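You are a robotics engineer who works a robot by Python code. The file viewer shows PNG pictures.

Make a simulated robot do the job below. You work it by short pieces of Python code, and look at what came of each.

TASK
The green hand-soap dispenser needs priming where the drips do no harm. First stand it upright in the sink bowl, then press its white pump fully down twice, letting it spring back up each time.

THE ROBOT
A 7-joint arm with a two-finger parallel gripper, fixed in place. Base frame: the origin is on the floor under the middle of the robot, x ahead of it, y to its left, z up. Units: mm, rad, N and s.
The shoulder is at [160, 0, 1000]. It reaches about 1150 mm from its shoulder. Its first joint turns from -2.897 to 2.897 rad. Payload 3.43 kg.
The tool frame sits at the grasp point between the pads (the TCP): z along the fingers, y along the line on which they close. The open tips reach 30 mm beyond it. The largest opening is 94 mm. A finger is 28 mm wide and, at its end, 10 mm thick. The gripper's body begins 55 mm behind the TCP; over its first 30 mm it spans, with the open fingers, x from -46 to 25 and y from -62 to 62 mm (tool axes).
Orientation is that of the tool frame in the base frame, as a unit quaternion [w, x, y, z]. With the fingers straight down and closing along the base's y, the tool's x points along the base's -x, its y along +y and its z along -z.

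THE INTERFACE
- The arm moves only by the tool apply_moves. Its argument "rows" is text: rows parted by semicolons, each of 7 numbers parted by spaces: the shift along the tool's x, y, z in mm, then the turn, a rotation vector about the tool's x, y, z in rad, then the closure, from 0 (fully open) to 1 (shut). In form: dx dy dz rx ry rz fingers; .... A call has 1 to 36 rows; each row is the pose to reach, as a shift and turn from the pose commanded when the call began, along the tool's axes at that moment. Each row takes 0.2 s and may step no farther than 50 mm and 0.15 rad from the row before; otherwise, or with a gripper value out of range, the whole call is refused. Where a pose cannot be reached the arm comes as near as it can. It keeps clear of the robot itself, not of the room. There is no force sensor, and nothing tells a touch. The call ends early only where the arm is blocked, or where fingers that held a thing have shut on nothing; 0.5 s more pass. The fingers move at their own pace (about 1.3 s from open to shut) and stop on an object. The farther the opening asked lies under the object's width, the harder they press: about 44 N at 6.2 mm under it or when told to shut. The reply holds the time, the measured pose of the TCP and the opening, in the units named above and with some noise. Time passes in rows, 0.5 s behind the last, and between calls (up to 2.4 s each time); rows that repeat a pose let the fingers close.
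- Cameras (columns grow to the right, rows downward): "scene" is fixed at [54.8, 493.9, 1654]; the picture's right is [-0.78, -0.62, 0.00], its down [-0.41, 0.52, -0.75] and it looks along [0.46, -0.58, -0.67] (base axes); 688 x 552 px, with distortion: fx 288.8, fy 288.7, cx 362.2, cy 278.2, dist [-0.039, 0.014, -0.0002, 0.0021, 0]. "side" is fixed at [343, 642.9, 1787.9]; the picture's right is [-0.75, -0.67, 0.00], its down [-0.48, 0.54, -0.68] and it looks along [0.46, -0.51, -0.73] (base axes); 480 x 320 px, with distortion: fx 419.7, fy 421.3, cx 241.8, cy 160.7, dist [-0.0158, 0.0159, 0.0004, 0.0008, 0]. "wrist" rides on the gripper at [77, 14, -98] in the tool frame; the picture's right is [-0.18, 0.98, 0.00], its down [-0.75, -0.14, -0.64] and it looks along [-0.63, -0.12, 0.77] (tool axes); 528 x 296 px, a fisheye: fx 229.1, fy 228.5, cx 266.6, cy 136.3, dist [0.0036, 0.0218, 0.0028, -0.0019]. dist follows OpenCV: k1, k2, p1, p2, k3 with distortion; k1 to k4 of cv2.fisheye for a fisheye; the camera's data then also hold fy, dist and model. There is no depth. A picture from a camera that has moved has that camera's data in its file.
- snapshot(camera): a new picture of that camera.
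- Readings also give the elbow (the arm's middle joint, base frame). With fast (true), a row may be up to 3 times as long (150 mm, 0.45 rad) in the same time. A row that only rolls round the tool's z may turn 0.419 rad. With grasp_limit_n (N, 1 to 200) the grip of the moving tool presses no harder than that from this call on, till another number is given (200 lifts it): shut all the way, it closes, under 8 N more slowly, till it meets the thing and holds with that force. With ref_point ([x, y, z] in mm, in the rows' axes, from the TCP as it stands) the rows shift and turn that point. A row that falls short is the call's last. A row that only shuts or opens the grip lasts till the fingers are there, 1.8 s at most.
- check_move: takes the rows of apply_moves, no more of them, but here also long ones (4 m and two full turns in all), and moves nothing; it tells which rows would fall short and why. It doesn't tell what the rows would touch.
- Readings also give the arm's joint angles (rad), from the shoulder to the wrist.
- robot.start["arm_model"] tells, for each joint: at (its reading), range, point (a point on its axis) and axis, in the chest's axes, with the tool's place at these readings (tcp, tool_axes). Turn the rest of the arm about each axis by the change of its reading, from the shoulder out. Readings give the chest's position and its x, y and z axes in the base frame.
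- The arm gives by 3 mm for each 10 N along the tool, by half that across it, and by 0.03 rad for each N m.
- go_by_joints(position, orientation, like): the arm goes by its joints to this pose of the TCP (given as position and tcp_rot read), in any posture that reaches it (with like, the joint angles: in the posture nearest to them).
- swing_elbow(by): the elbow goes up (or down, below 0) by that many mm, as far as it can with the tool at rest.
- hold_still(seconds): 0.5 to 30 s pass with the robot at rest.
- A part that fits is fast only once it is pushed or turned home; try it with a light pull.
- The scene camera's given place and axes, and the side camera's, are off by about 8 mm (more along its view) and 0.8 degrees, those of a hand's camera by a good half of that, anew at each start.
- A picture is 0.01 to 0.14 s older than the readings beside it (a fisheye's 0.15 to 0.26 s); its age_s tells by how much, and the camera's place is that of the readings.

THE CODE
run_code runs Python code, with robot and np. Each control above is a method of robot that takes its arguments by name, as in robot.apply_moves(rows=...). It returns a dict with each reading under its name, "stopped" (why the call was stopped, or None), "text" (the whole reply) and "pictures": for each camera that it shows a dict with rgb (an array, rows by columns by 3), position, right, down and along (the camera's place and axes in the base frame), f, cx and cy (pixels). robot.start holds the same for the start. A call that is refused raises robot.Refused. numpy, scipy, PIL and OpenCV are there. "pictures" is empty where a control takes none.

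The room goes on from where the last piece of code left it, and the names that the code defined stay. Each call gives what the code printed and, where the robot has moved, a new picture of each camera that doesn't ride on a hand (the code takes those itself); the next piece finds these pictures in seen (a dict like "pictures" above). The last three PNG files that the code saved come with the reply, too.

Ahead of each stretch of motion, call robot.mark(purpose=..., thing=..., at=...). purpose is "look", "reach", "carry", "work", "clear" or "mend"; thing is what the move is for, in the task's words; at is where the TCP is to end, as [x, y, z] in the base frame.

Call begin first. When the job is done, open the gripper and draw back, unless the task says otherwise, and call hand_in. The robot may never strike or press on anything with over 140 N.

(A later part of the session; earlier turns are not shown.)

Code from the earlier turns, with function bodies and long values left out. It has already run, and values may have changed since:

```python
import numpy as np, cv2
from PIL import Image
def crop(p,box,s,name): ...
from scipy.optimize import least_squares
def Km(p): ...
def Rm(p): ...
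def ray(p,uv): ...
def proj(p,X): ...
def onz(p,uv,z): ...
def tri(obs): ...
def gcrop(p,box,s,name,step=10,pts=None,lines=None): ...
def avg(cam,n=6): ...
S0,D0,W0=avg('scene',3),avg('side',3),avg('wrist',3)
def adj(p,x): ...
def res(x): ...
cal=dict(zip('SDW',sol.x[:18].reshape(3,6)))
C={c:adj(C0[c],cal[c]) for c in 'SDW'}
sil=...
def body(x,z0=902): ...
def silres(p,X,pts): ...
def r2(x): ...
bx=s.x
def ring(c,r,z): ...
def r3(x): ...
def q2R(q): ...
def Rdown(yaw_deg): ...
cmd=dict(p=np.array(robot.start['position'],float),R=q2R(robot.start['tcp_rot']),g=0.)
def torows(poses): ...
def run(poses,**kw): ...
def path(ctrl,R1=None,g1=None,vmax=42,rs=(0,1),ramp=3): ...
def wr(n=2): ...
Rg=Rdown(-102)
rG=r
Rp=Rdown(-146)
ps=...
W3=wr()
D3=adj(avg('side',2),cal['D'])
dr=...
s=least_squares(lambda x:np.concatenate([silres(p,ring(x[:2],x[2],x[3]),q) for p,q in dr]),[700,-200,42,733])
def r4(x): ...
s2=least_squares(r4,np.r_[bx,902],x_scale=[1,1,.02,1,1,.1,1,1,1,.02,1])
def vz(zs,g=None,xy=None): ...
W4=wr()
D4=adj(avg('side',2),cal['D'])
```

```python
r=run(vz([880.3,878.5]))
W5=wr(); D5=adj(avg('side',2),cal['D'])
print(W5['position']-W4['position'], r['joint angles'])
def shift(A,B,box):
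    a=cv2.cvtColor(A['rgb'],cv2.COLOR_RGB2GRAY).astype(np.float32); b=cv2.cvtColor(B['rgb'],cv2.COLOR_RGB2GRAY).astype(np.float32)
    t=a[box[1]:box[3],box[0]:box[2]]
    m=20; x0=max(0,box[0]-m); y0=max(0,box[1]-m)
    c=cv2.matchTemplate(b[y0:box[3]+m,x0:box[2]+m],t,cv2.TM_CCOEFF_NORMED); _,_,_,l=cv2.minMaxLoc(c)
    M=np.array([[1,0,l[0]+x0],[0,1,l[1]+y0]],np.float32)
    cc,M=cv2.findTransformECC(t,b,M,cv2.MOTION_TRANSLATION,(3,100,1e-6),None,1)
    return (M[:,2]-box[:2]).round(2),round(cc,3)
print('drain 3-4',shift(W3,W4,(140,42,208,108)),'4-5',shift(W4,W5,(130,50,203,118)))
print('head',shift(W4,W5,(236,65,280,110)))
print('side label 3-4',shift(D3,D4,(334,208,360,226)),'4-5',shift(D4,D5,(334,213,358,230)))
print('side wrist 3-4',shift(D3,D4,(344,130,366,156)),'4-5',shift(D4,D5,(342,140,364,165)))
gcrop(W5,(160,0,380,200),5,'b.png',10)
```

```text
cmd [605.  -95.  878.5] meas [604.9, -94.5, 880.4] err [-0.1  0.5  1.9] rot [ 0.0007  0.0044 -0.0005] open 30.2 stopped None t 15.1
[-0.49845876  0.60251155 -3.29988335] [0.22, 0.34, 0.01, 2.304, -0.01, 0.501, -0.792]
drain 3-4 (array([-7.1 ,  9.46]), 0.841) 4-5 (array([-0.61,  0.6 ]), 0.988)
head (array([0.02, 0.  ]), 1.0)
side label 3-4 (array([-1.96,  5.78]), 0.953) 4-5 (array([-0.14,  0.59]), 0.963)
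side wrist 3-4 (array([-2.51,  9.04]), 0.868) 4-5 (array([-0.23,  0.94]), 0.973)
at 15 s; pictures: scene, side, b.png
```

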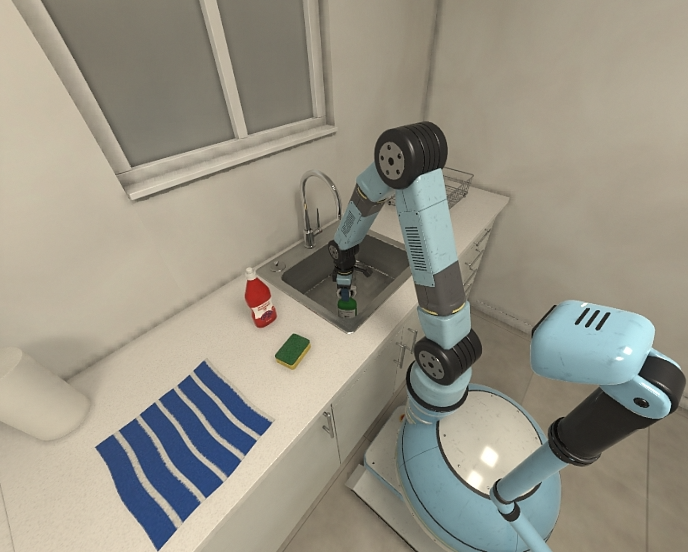

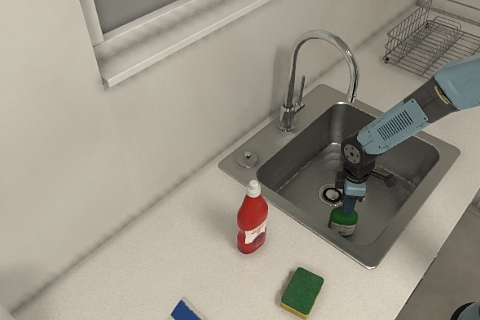

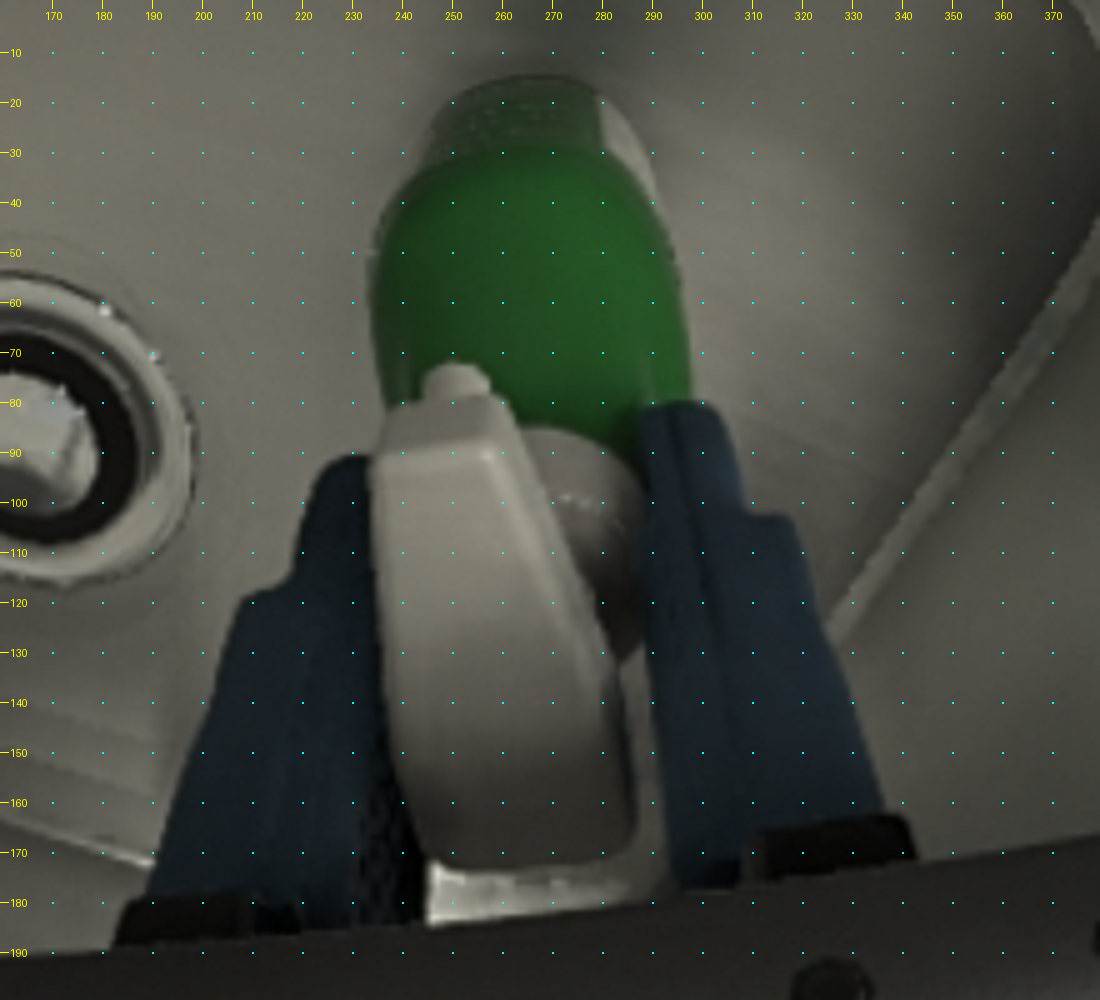

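```python
r=run(vz([876.5,875]))
W6=wr(); D6=adj(avg('side',2),cal['D'])
print(W6['position']-W5['position'], r['joint angles'])
print('drain',shift(W5,W6,(130,50,203,118)))
print('head',shift(W5,W6,(236,65,280,110)))
print('side label',shift(D5,D6,(334,213,358,230)))
print('side wrist',shift(D5,D6,(342,140,364,165)))
```

```text
cmd [605. -95. 875.] meas [604.7, -94.8, 880.3] err [-0.3  0.2  5.3] rot [ 0.0032  0.0031 -0.0005] open 30.2 stopped None t 15.6
[-0.70157302 -1.90292833 -0.69999152] [0.223, 0.342, 0.014, 2.304, -0.007, 0.501, -0.798]
drain (array([-0.54,  0.48]), 0.988)
head (array([0.02, 0.01]), 0.999)
side label (array([-0.15,  0.15]), 0.985)
side wrist (array([0.32, 0.01]), 0.979)
at 16 s; pictures: scene, side
```

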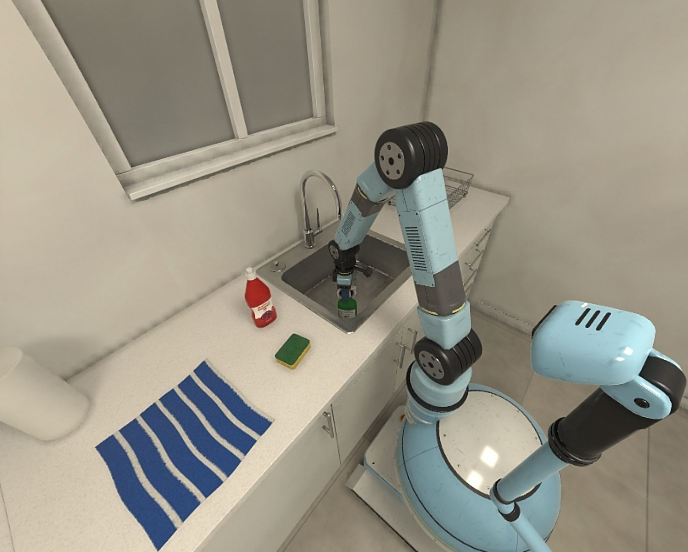

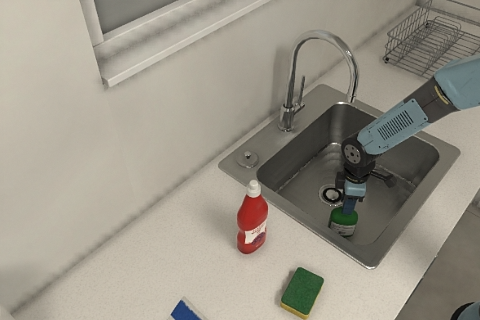

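```python
robot.mark(purpose='clear',thing='green hand-soap dispenser',at=[605,-95,950])
r=run(vz([879.5],1.)+vz([879.5],.42)+vz([886,902,922,941,950],.42))
W7=wr(); D7=adj(avg('side',2),cal['D']); S7=adj(avg('scene',2),cal['S'])
Ra=q2R(rG['tcp_rot']); pa=np.array(rG['position'])
def mv(X): return Rp.apply(Rg.inv().apply(np.array(X)-[858.9,422.2,1050.4]))+[604.8,-94.7,880.3]
gcrop(W7,(170,0,370,160),6,'a.png',10,lines=[proj(W7,ring((604.8,-94.7),16.2,z)) for z in(854,870)],pts=proj(W7,np.vstack([[604.8,-94.7,900.4],mv([[850.6,386.4,1069.8],[852.4,432.7,1070],[869,430,1070.6]])])))
gcrop(D7,(315,160,385,245),12,'b.png',10,pts=proj(D7,[[604.8,-94.7,z] for z in(900.4,870)]))
gcrop(S7,(320,260,375,325),14,'c.png',10,pts=proj(S7,[[604.8,-94.7,z] for z in(900.4,870)]))
```

```text
cmd [605. -95. 950.] meas [605.0, -96.1, 951.8] err [ 0.  -1.1  1.8] rot [ 0.0007  0.0044 -0.0005] open 54.1 stopped None t 17.9
at 18 s; pictures: scene, side, a.png, b.png, c.png
```

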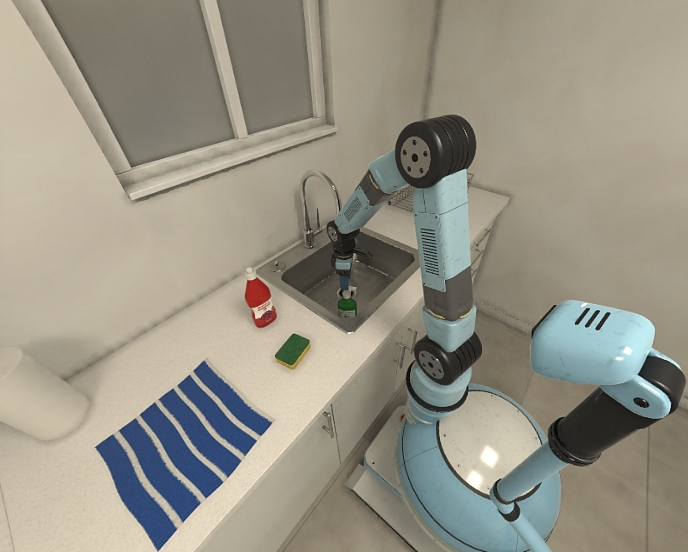

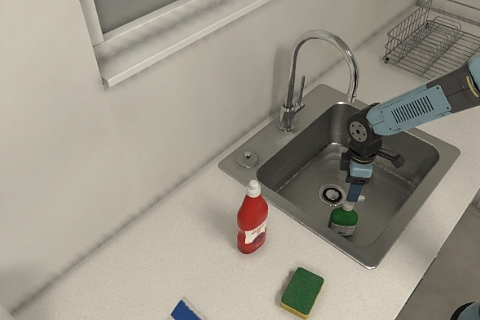

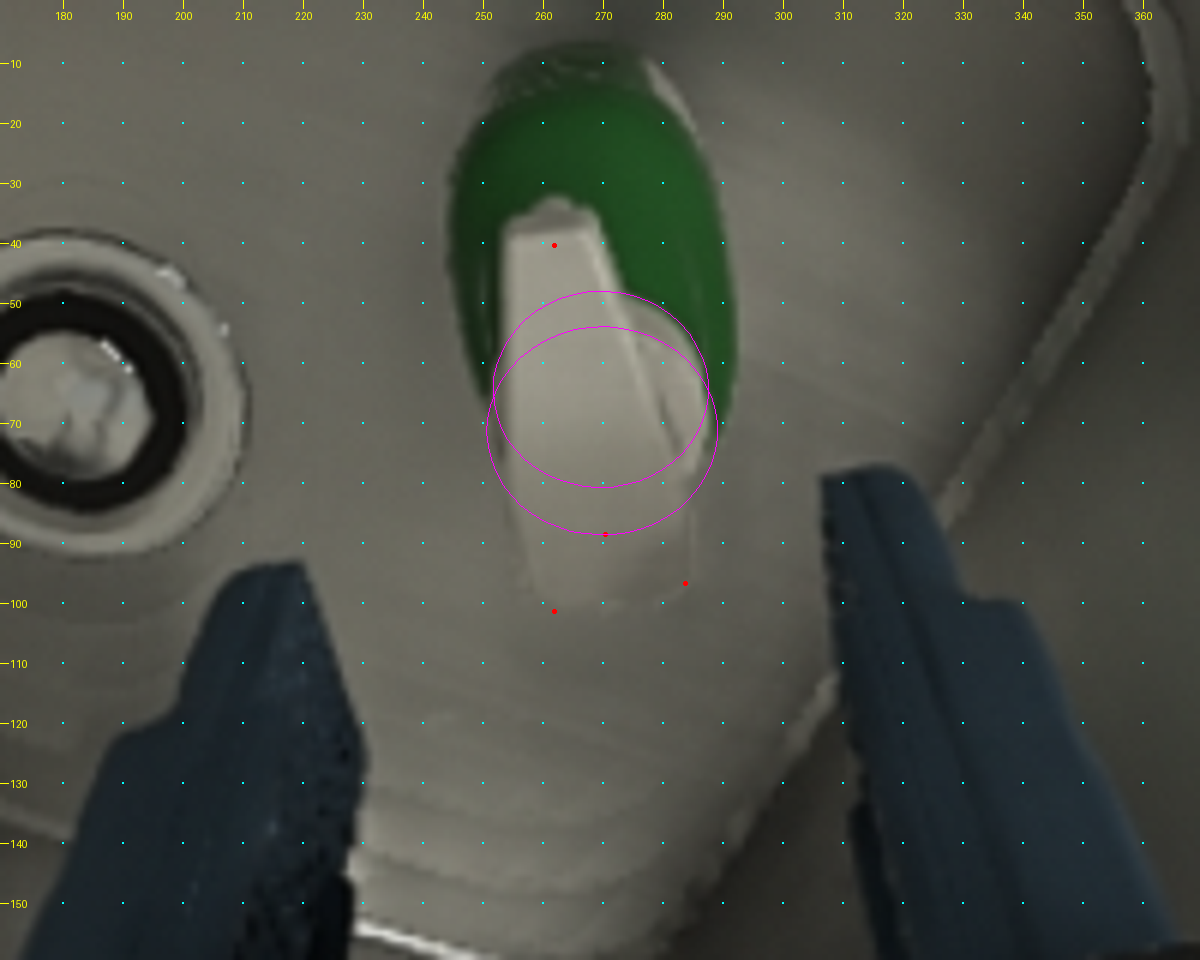

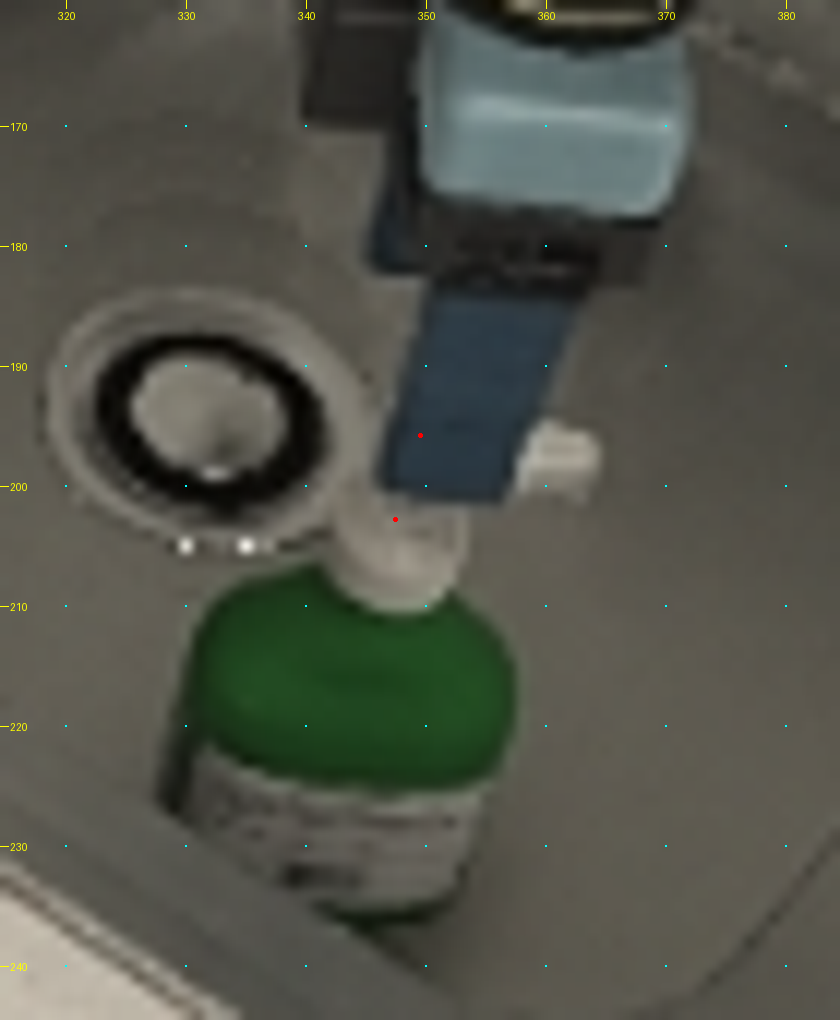

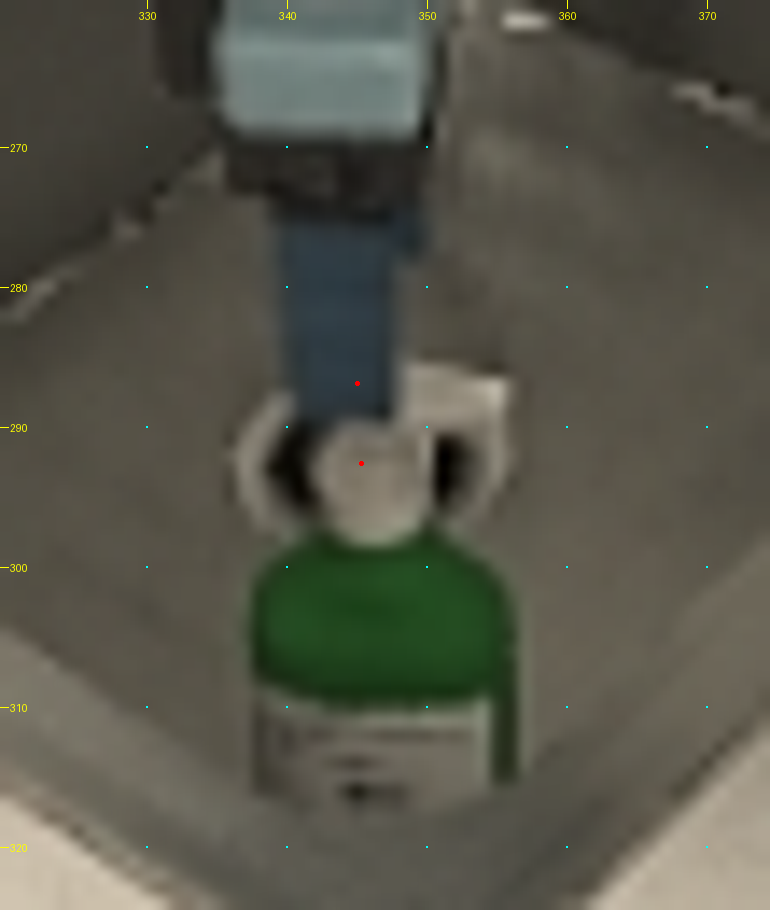

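```python
robot.mark(purpose='work',thing='white pump of the hand-soap dispenser',at=[605,-95,910])
r=run(vz([950],1.)+vz([946,940],1.))
W8=wr(); D8=adj(avg('side',2),cal['D'])
if r['stopped'] is None and r['opening']<4:
    r=run(vz([935,930,925,920,915,910,906,903]))
    W9=wr(); D9=adj(avg('side',2),cal['D'])
    def sbs(L,box,s,name,step=10):
        ims=[]
        for p in L:
            gcrop(p,box,s,'/tmp/t.bmp',step); ims.append(np.array(Image.open('/tmp/t.bmp')))
        Image.fromarray(np.hstack(ims)).save(name)
    sbs([W8,W9],(225,0,310,120),7,'a.png'); sbs([D8,D9],(322,170,378,242),11,'b.png')
```

```text
cmd [605. -95. 940.] meas [605.0, -95.5, 940.7] err [ 0.  -0.5  0.7] rot [ 0.0082  0.0004 -0.0011] open 0.0 stopped None t 19.8
cmd [605. -95. 903.] meas [604.8, -95.9, 921.1] err [-0.2 -0.9 18.1] rot [-0.0013 -0.0025 -0.0005] open 0.0 stopped None t 21.7
at 22 s; pictures: scene, side, a.png, b.png
```

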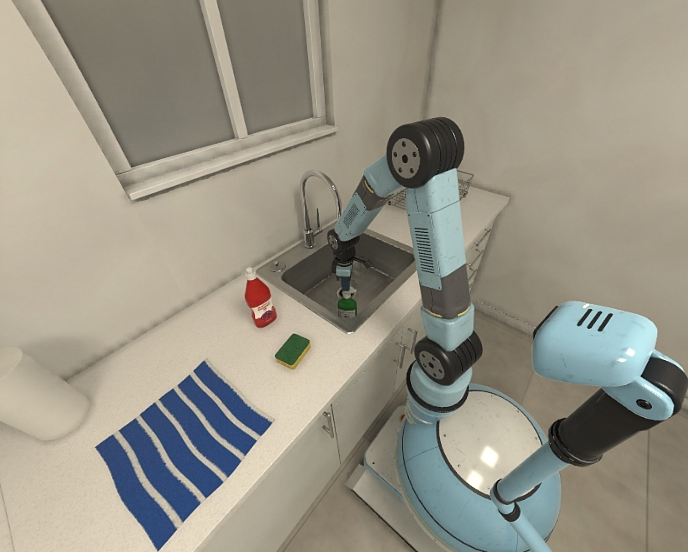

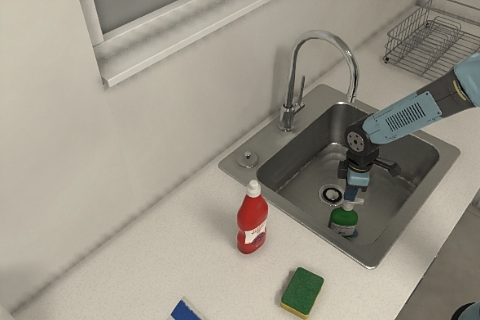

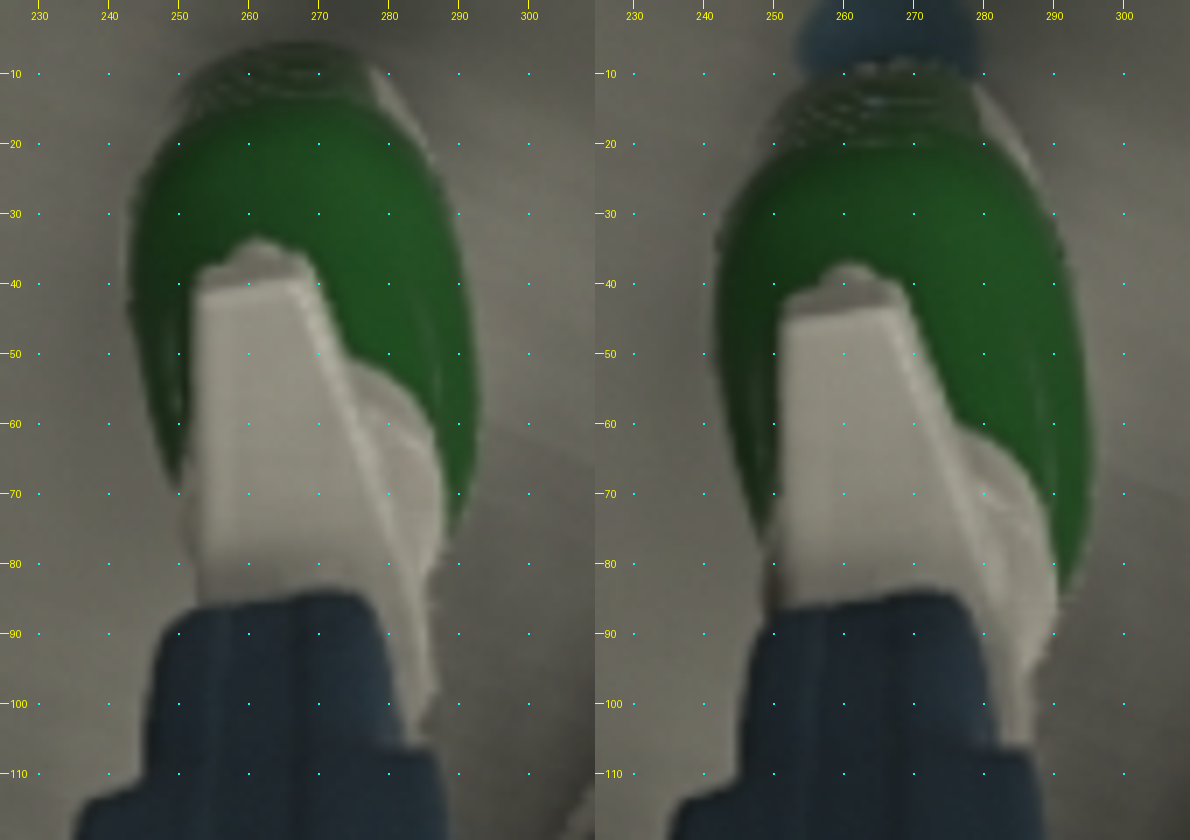

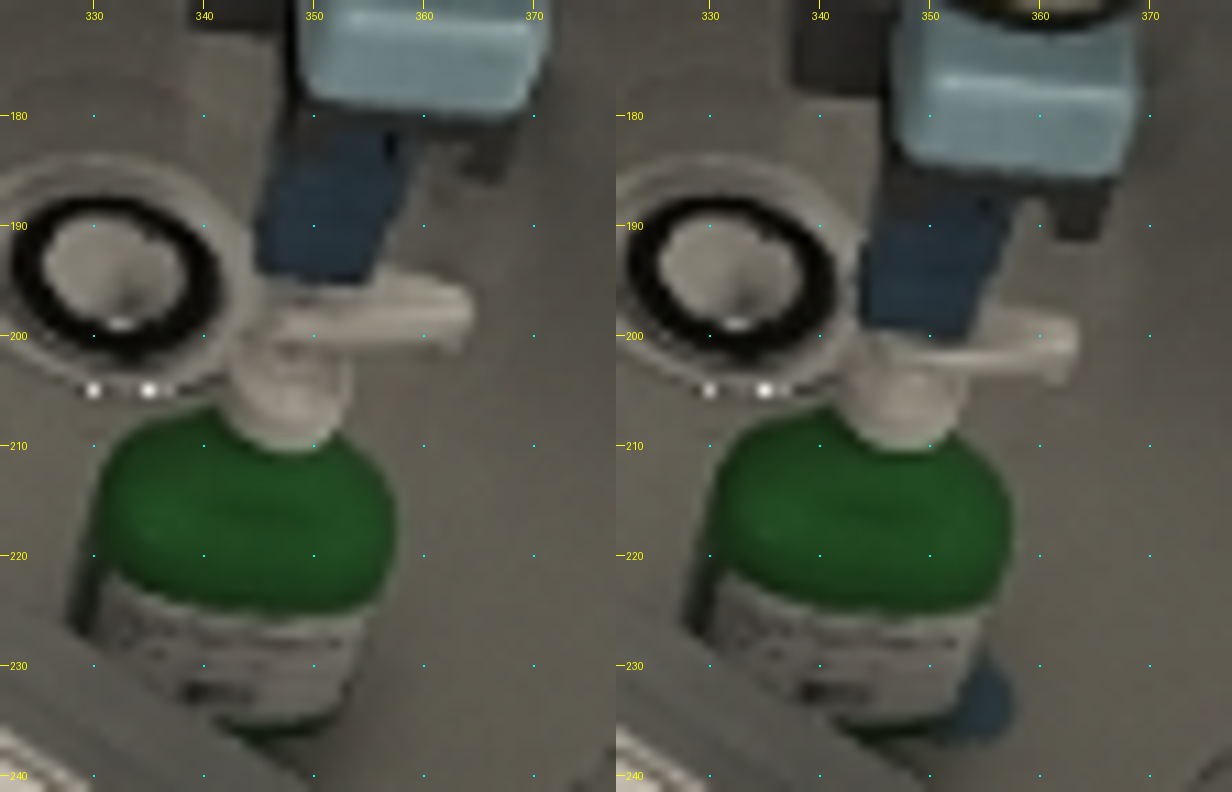

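```python
k=proj(D8,[[578,-113,900],[578,-113,890]]); pxmm=(k[1]-k[0])/10; print('px/mm',pxmm)
NZ=(357,192,368,204)
print('nozzle',shift(D8,D9,NZ),'body',shift(D8,D9,(330,212,360,228)))
r=run(vz([900]))
W10=wr(); D10=adj(avg('side',2),cal['D'])
print('nozzle',shift(D8,D10,NZ),'body',shift(D8,D10,(330,212,360,228)))
print('wrist: collar',shift(W9,W10,(277,52,298,76)),'nozzle',shift(W9,W10,(248,33,273,52)))
```

```text
px/mm [-0.07635494  0.23155128]
nozzle (array([-0.61,  2.94]), 0.965) body (array([ 0.05, -0.1 ]), 0.993)
cmd [605. -95. 900.] meas [604.9, -95.9, 921.0] err [-0.1 -0.9 21. ] rot [-0.0057 -0.0018 -0.003 ] open 0.0 stopped None t 22.5
nozzle (array([-0.63,  2.93]), 0.965) body (array([ 0.03, -0.09]), 0.992)
wrist: collar (array([0.01, 0.01]), 1.0) nozzle (array([-0.01, -0.  ]), 1.0)
at 23 s; pictures: scene, side
```

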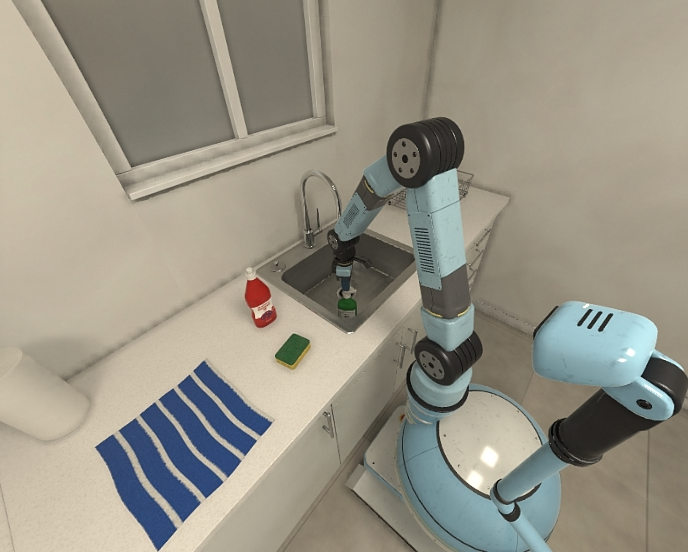

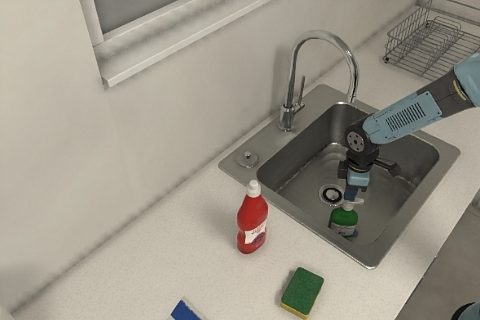

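```python
robot.mark(purpose='work',thing='white pump of the hand-soap dispenser',at=[605,-95,942])
r=run(vz([906,915,924,932,938,942]))
W11=wr(); D11=adj(avg('side',2),cal['D'])
print('nozzle',shift(D8,D11,NZ),'body',shift(D8,D11,(330,212,360,228)))
sbs([W8,W11],(225,0,310,120),7,'a.png'); sbs([D8,D11],(322,170,378,242),11,'b.png')
```

```text
cmd [605. -95. 942.] meas [604.6, -95.6, 942.2] err [-0.4 -0.6  0.2] rot [ 0.0013  0.0025 -0.0011] open 0.0 stopped None t 24.1
nozzle (array([-0.01,  0.01]), 0.998) body (array([ 0.01, -0.03]), 0.998)
at 24 s; pictures: scene, side, a.png, b.png
```

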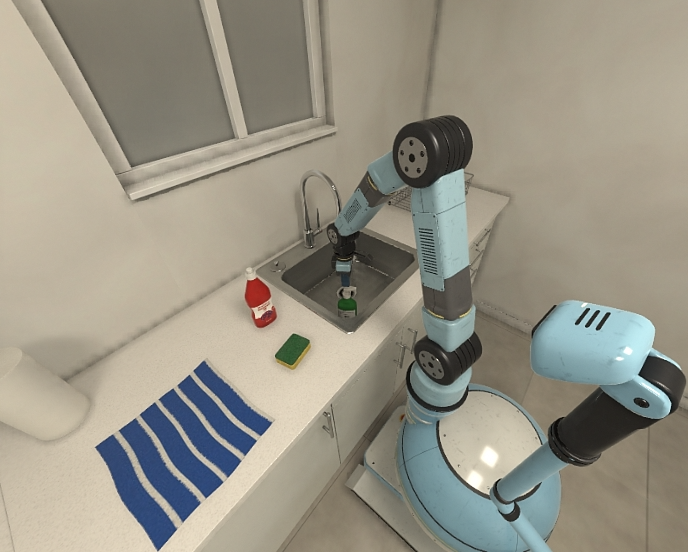

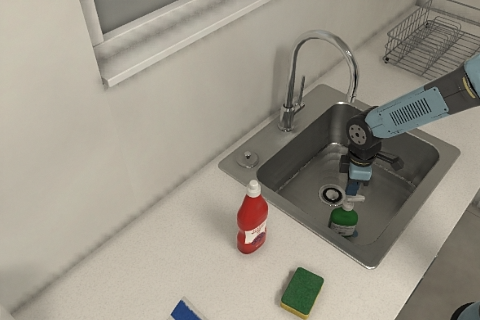

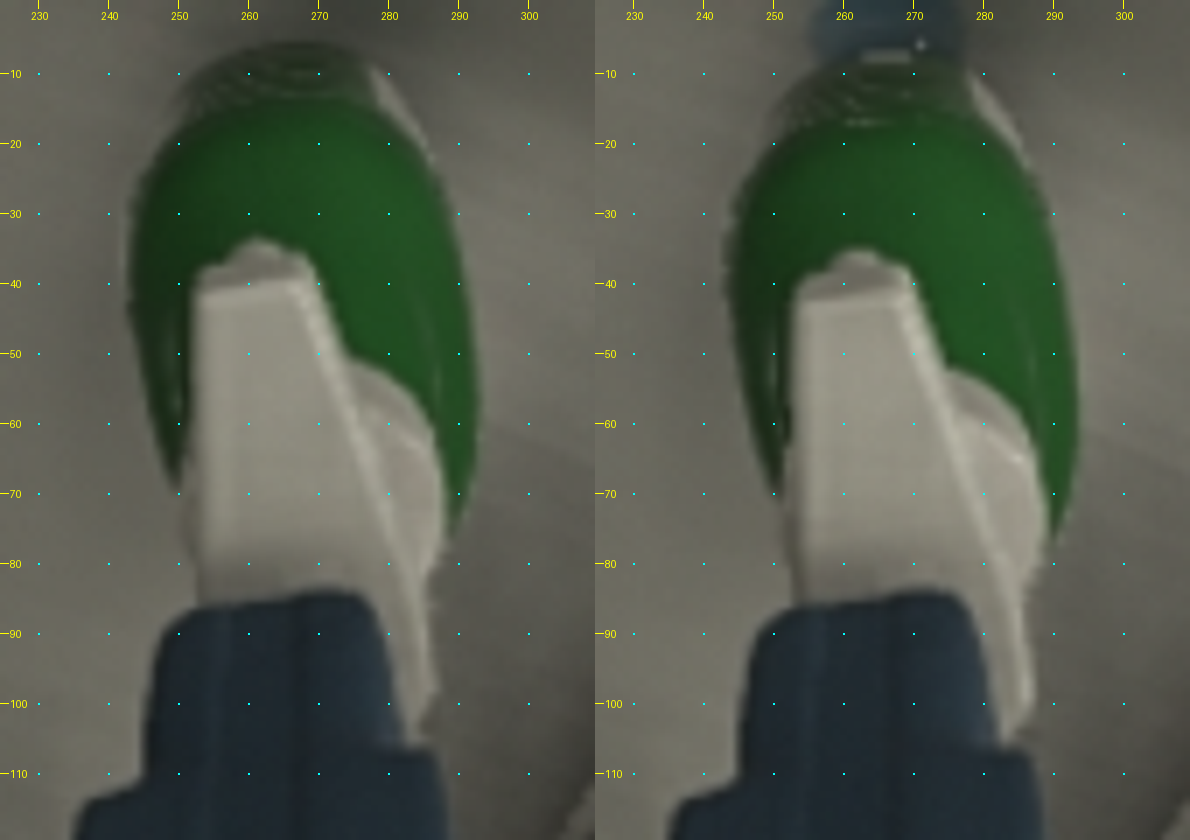

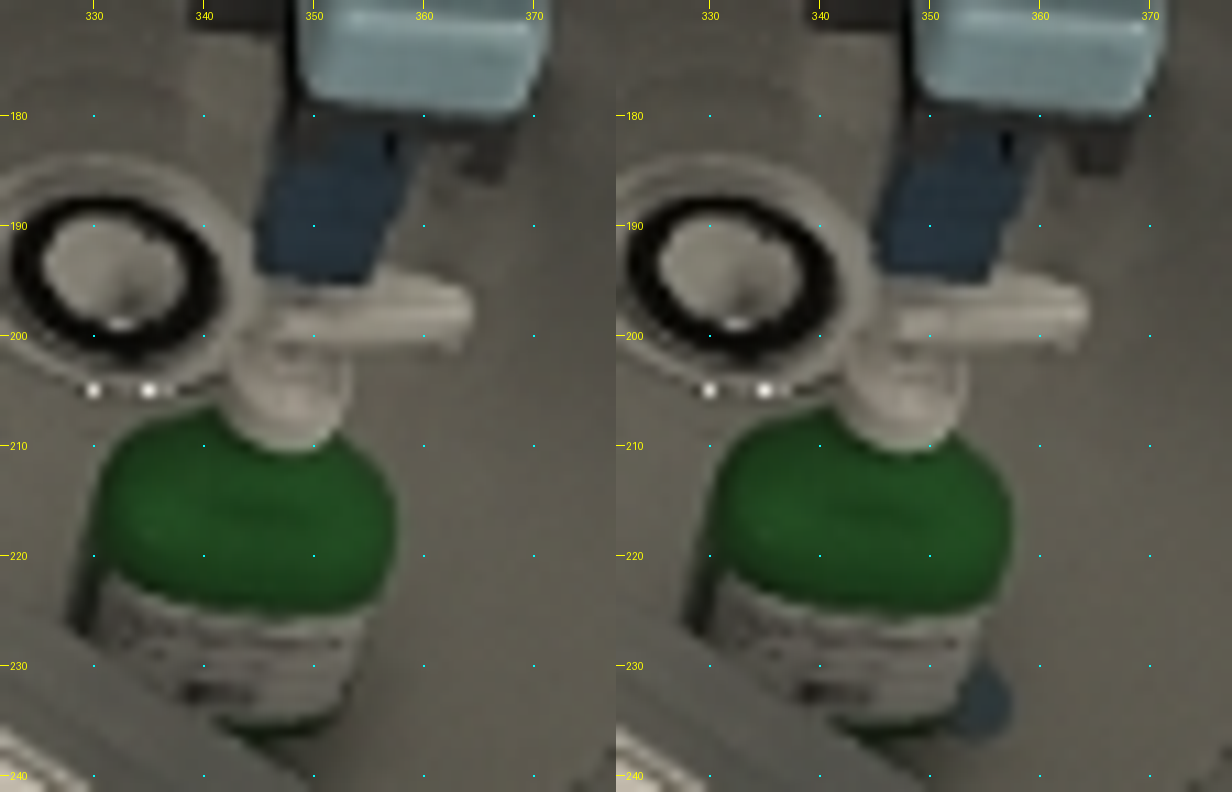

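```python
robot.mark(purpose='work',thing='white pump of the hand-soap dispenser',at=[605,-95,921])
r=run(vz([938,933,927,921,915,910,906,904]))
W12=wr(); D12=adj(avg('side',2),cal['D'])
print('nozzle',shift(D8,D12,NZ),'body',shift(D8,D12,(330,212,360,228)))
print('wrist: collar',shift(W9,W12,(277,52,298,76)),'nozzle',shift(W9,W12,(248,33,273,52)))
sbs([D10,D12],(322,170,378,242),11,'b.png')
```

```text
cmd [605. -95. 904.] meas [604.1, -95.4, 921.2] err [-0.9 -0.4 17.2] rot [-0.0038 -0.0012 -0.0005] open 0.0 stopped None t 25.8
nozzle (array([-0.74,  3.13]), 0.96) body (array([-0.03, -0.06]), 0.996)
wrist: collar (array([0.42, 0.85]), 0.995) nozzle (array([0.82, 1.39]), 0.996)
at 26 s; pictures: scene, side, b.png
```

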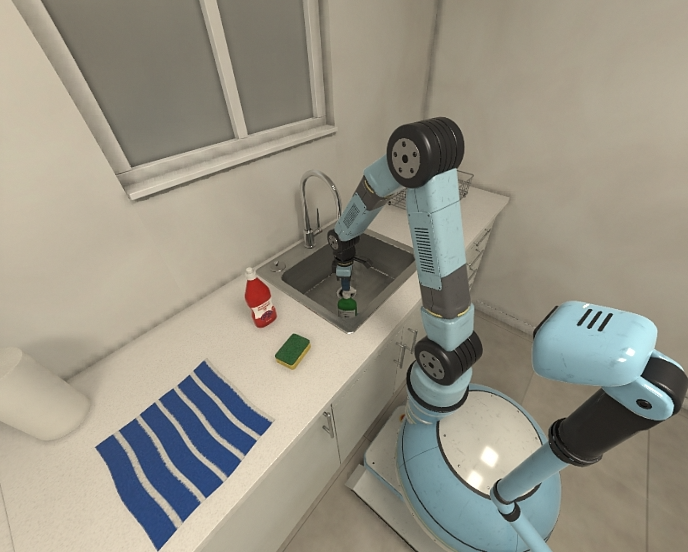

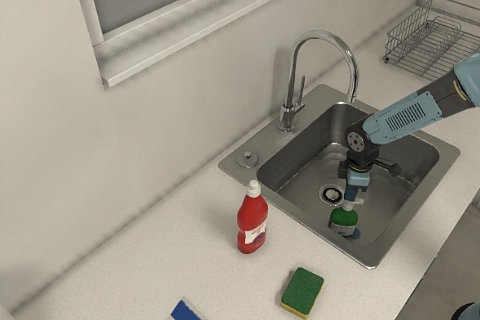

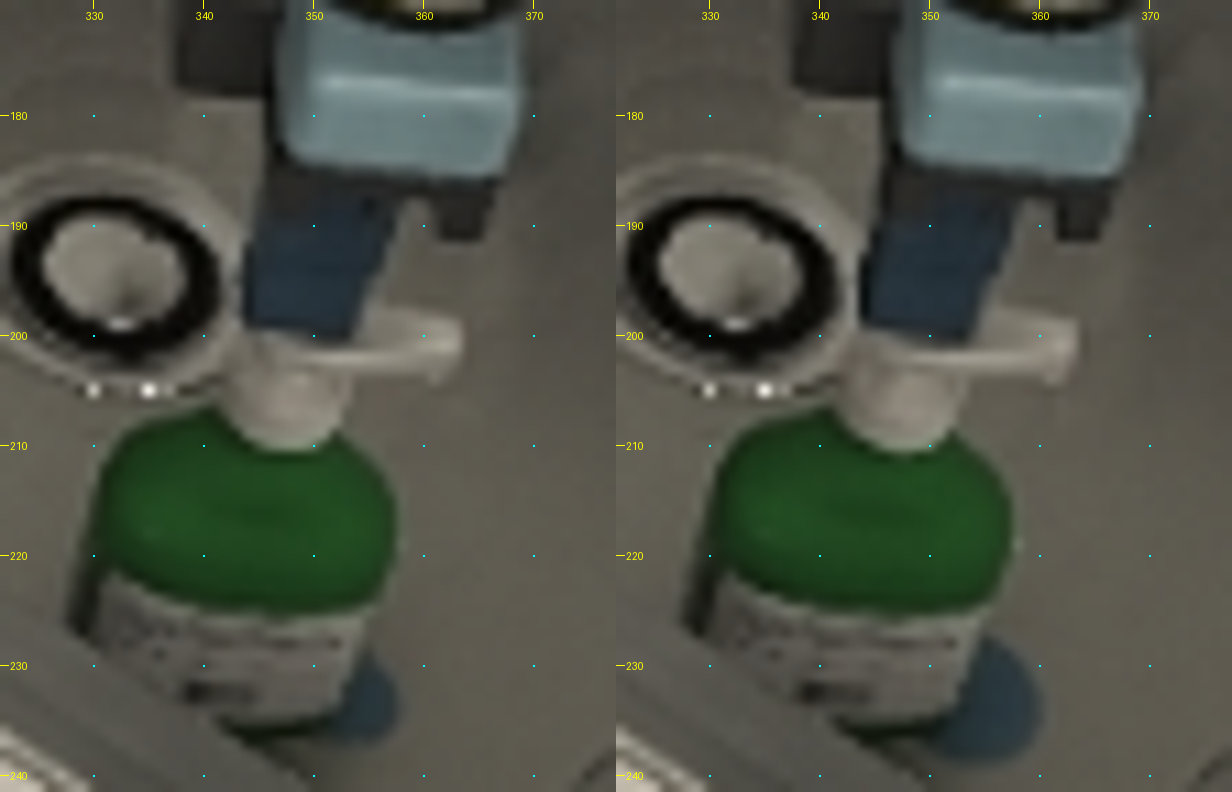

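```python
robot.mark(purpose='clear',thing='green hand-soap dispenser',at=[580,-60,1150])
ps=vz([910,919,928,938,954])
for z,f,g in[(980,.05,.8),(1015,.22,.55),(1052,.45,.3),(1088,.68,.1),(1120,.86,0),(1142,.97,0),(1150,1,0)]:
    ps.append((np.array([605-25*f,-95+35*f,z]),Rp,g))
r=run(ps)
D13=adj(avg('side',2),cal['D']); S13=adj(avg('scene',2),cal['S'])
print('nozzle',shift(D8,D13,NZ),'body',shift(D8,D13,(330,212,360,228)))
for n,b in dict(red=(232,176,272,256),sponge=(277,262,326,298),tap=(283,28,335,125)).items(): print(n,shift(D0,D13,b))
sbs([D8,D13],(322,170,378,242),11,'b.png')
```

```text
cmd [ 580.  -60. 1150.] meas [580.6, -61.2, 1149.2] err [ 0.6 -1.2 -0.8] rot [ 0.0012 -0.0038 -0.0005] open 94.2 stopped None t 29.9
nozzle (array([-0.09, -0.25]), 0.983) body (array([-0.02, -0.03]), 0.995)
red (array([ 0.03, -0.02]), 0.999)
sponge (array([-0.,  0.]), 1.0)
tap (array([ 0.01, -0.  ]), 0.99)
at 30 s; pictures: scene, side, b.png
```

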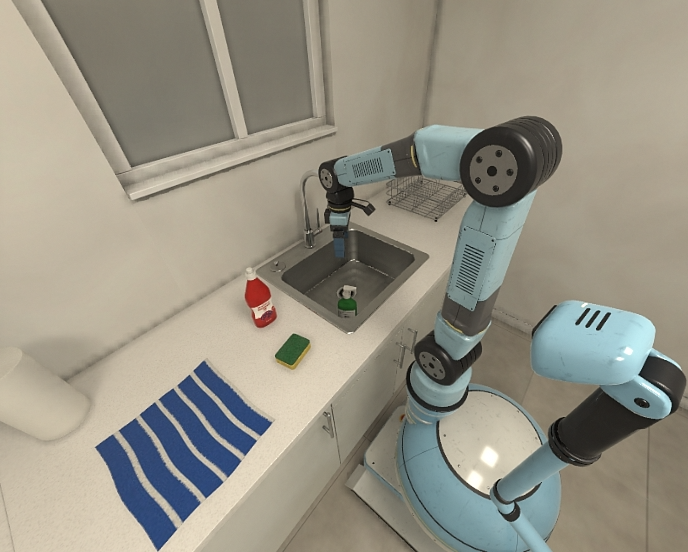

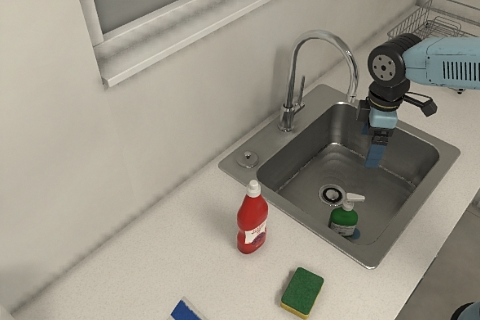

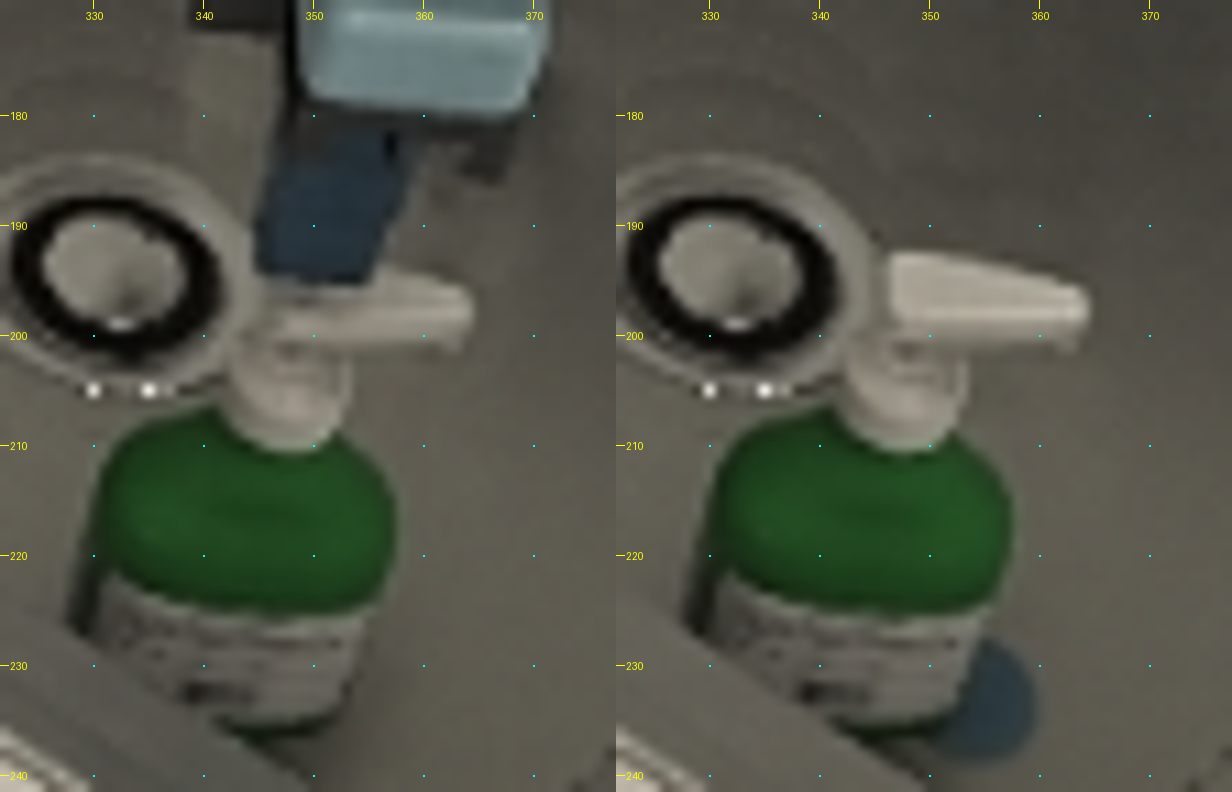

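Request:
hand_in()

```text
Handed in.
```

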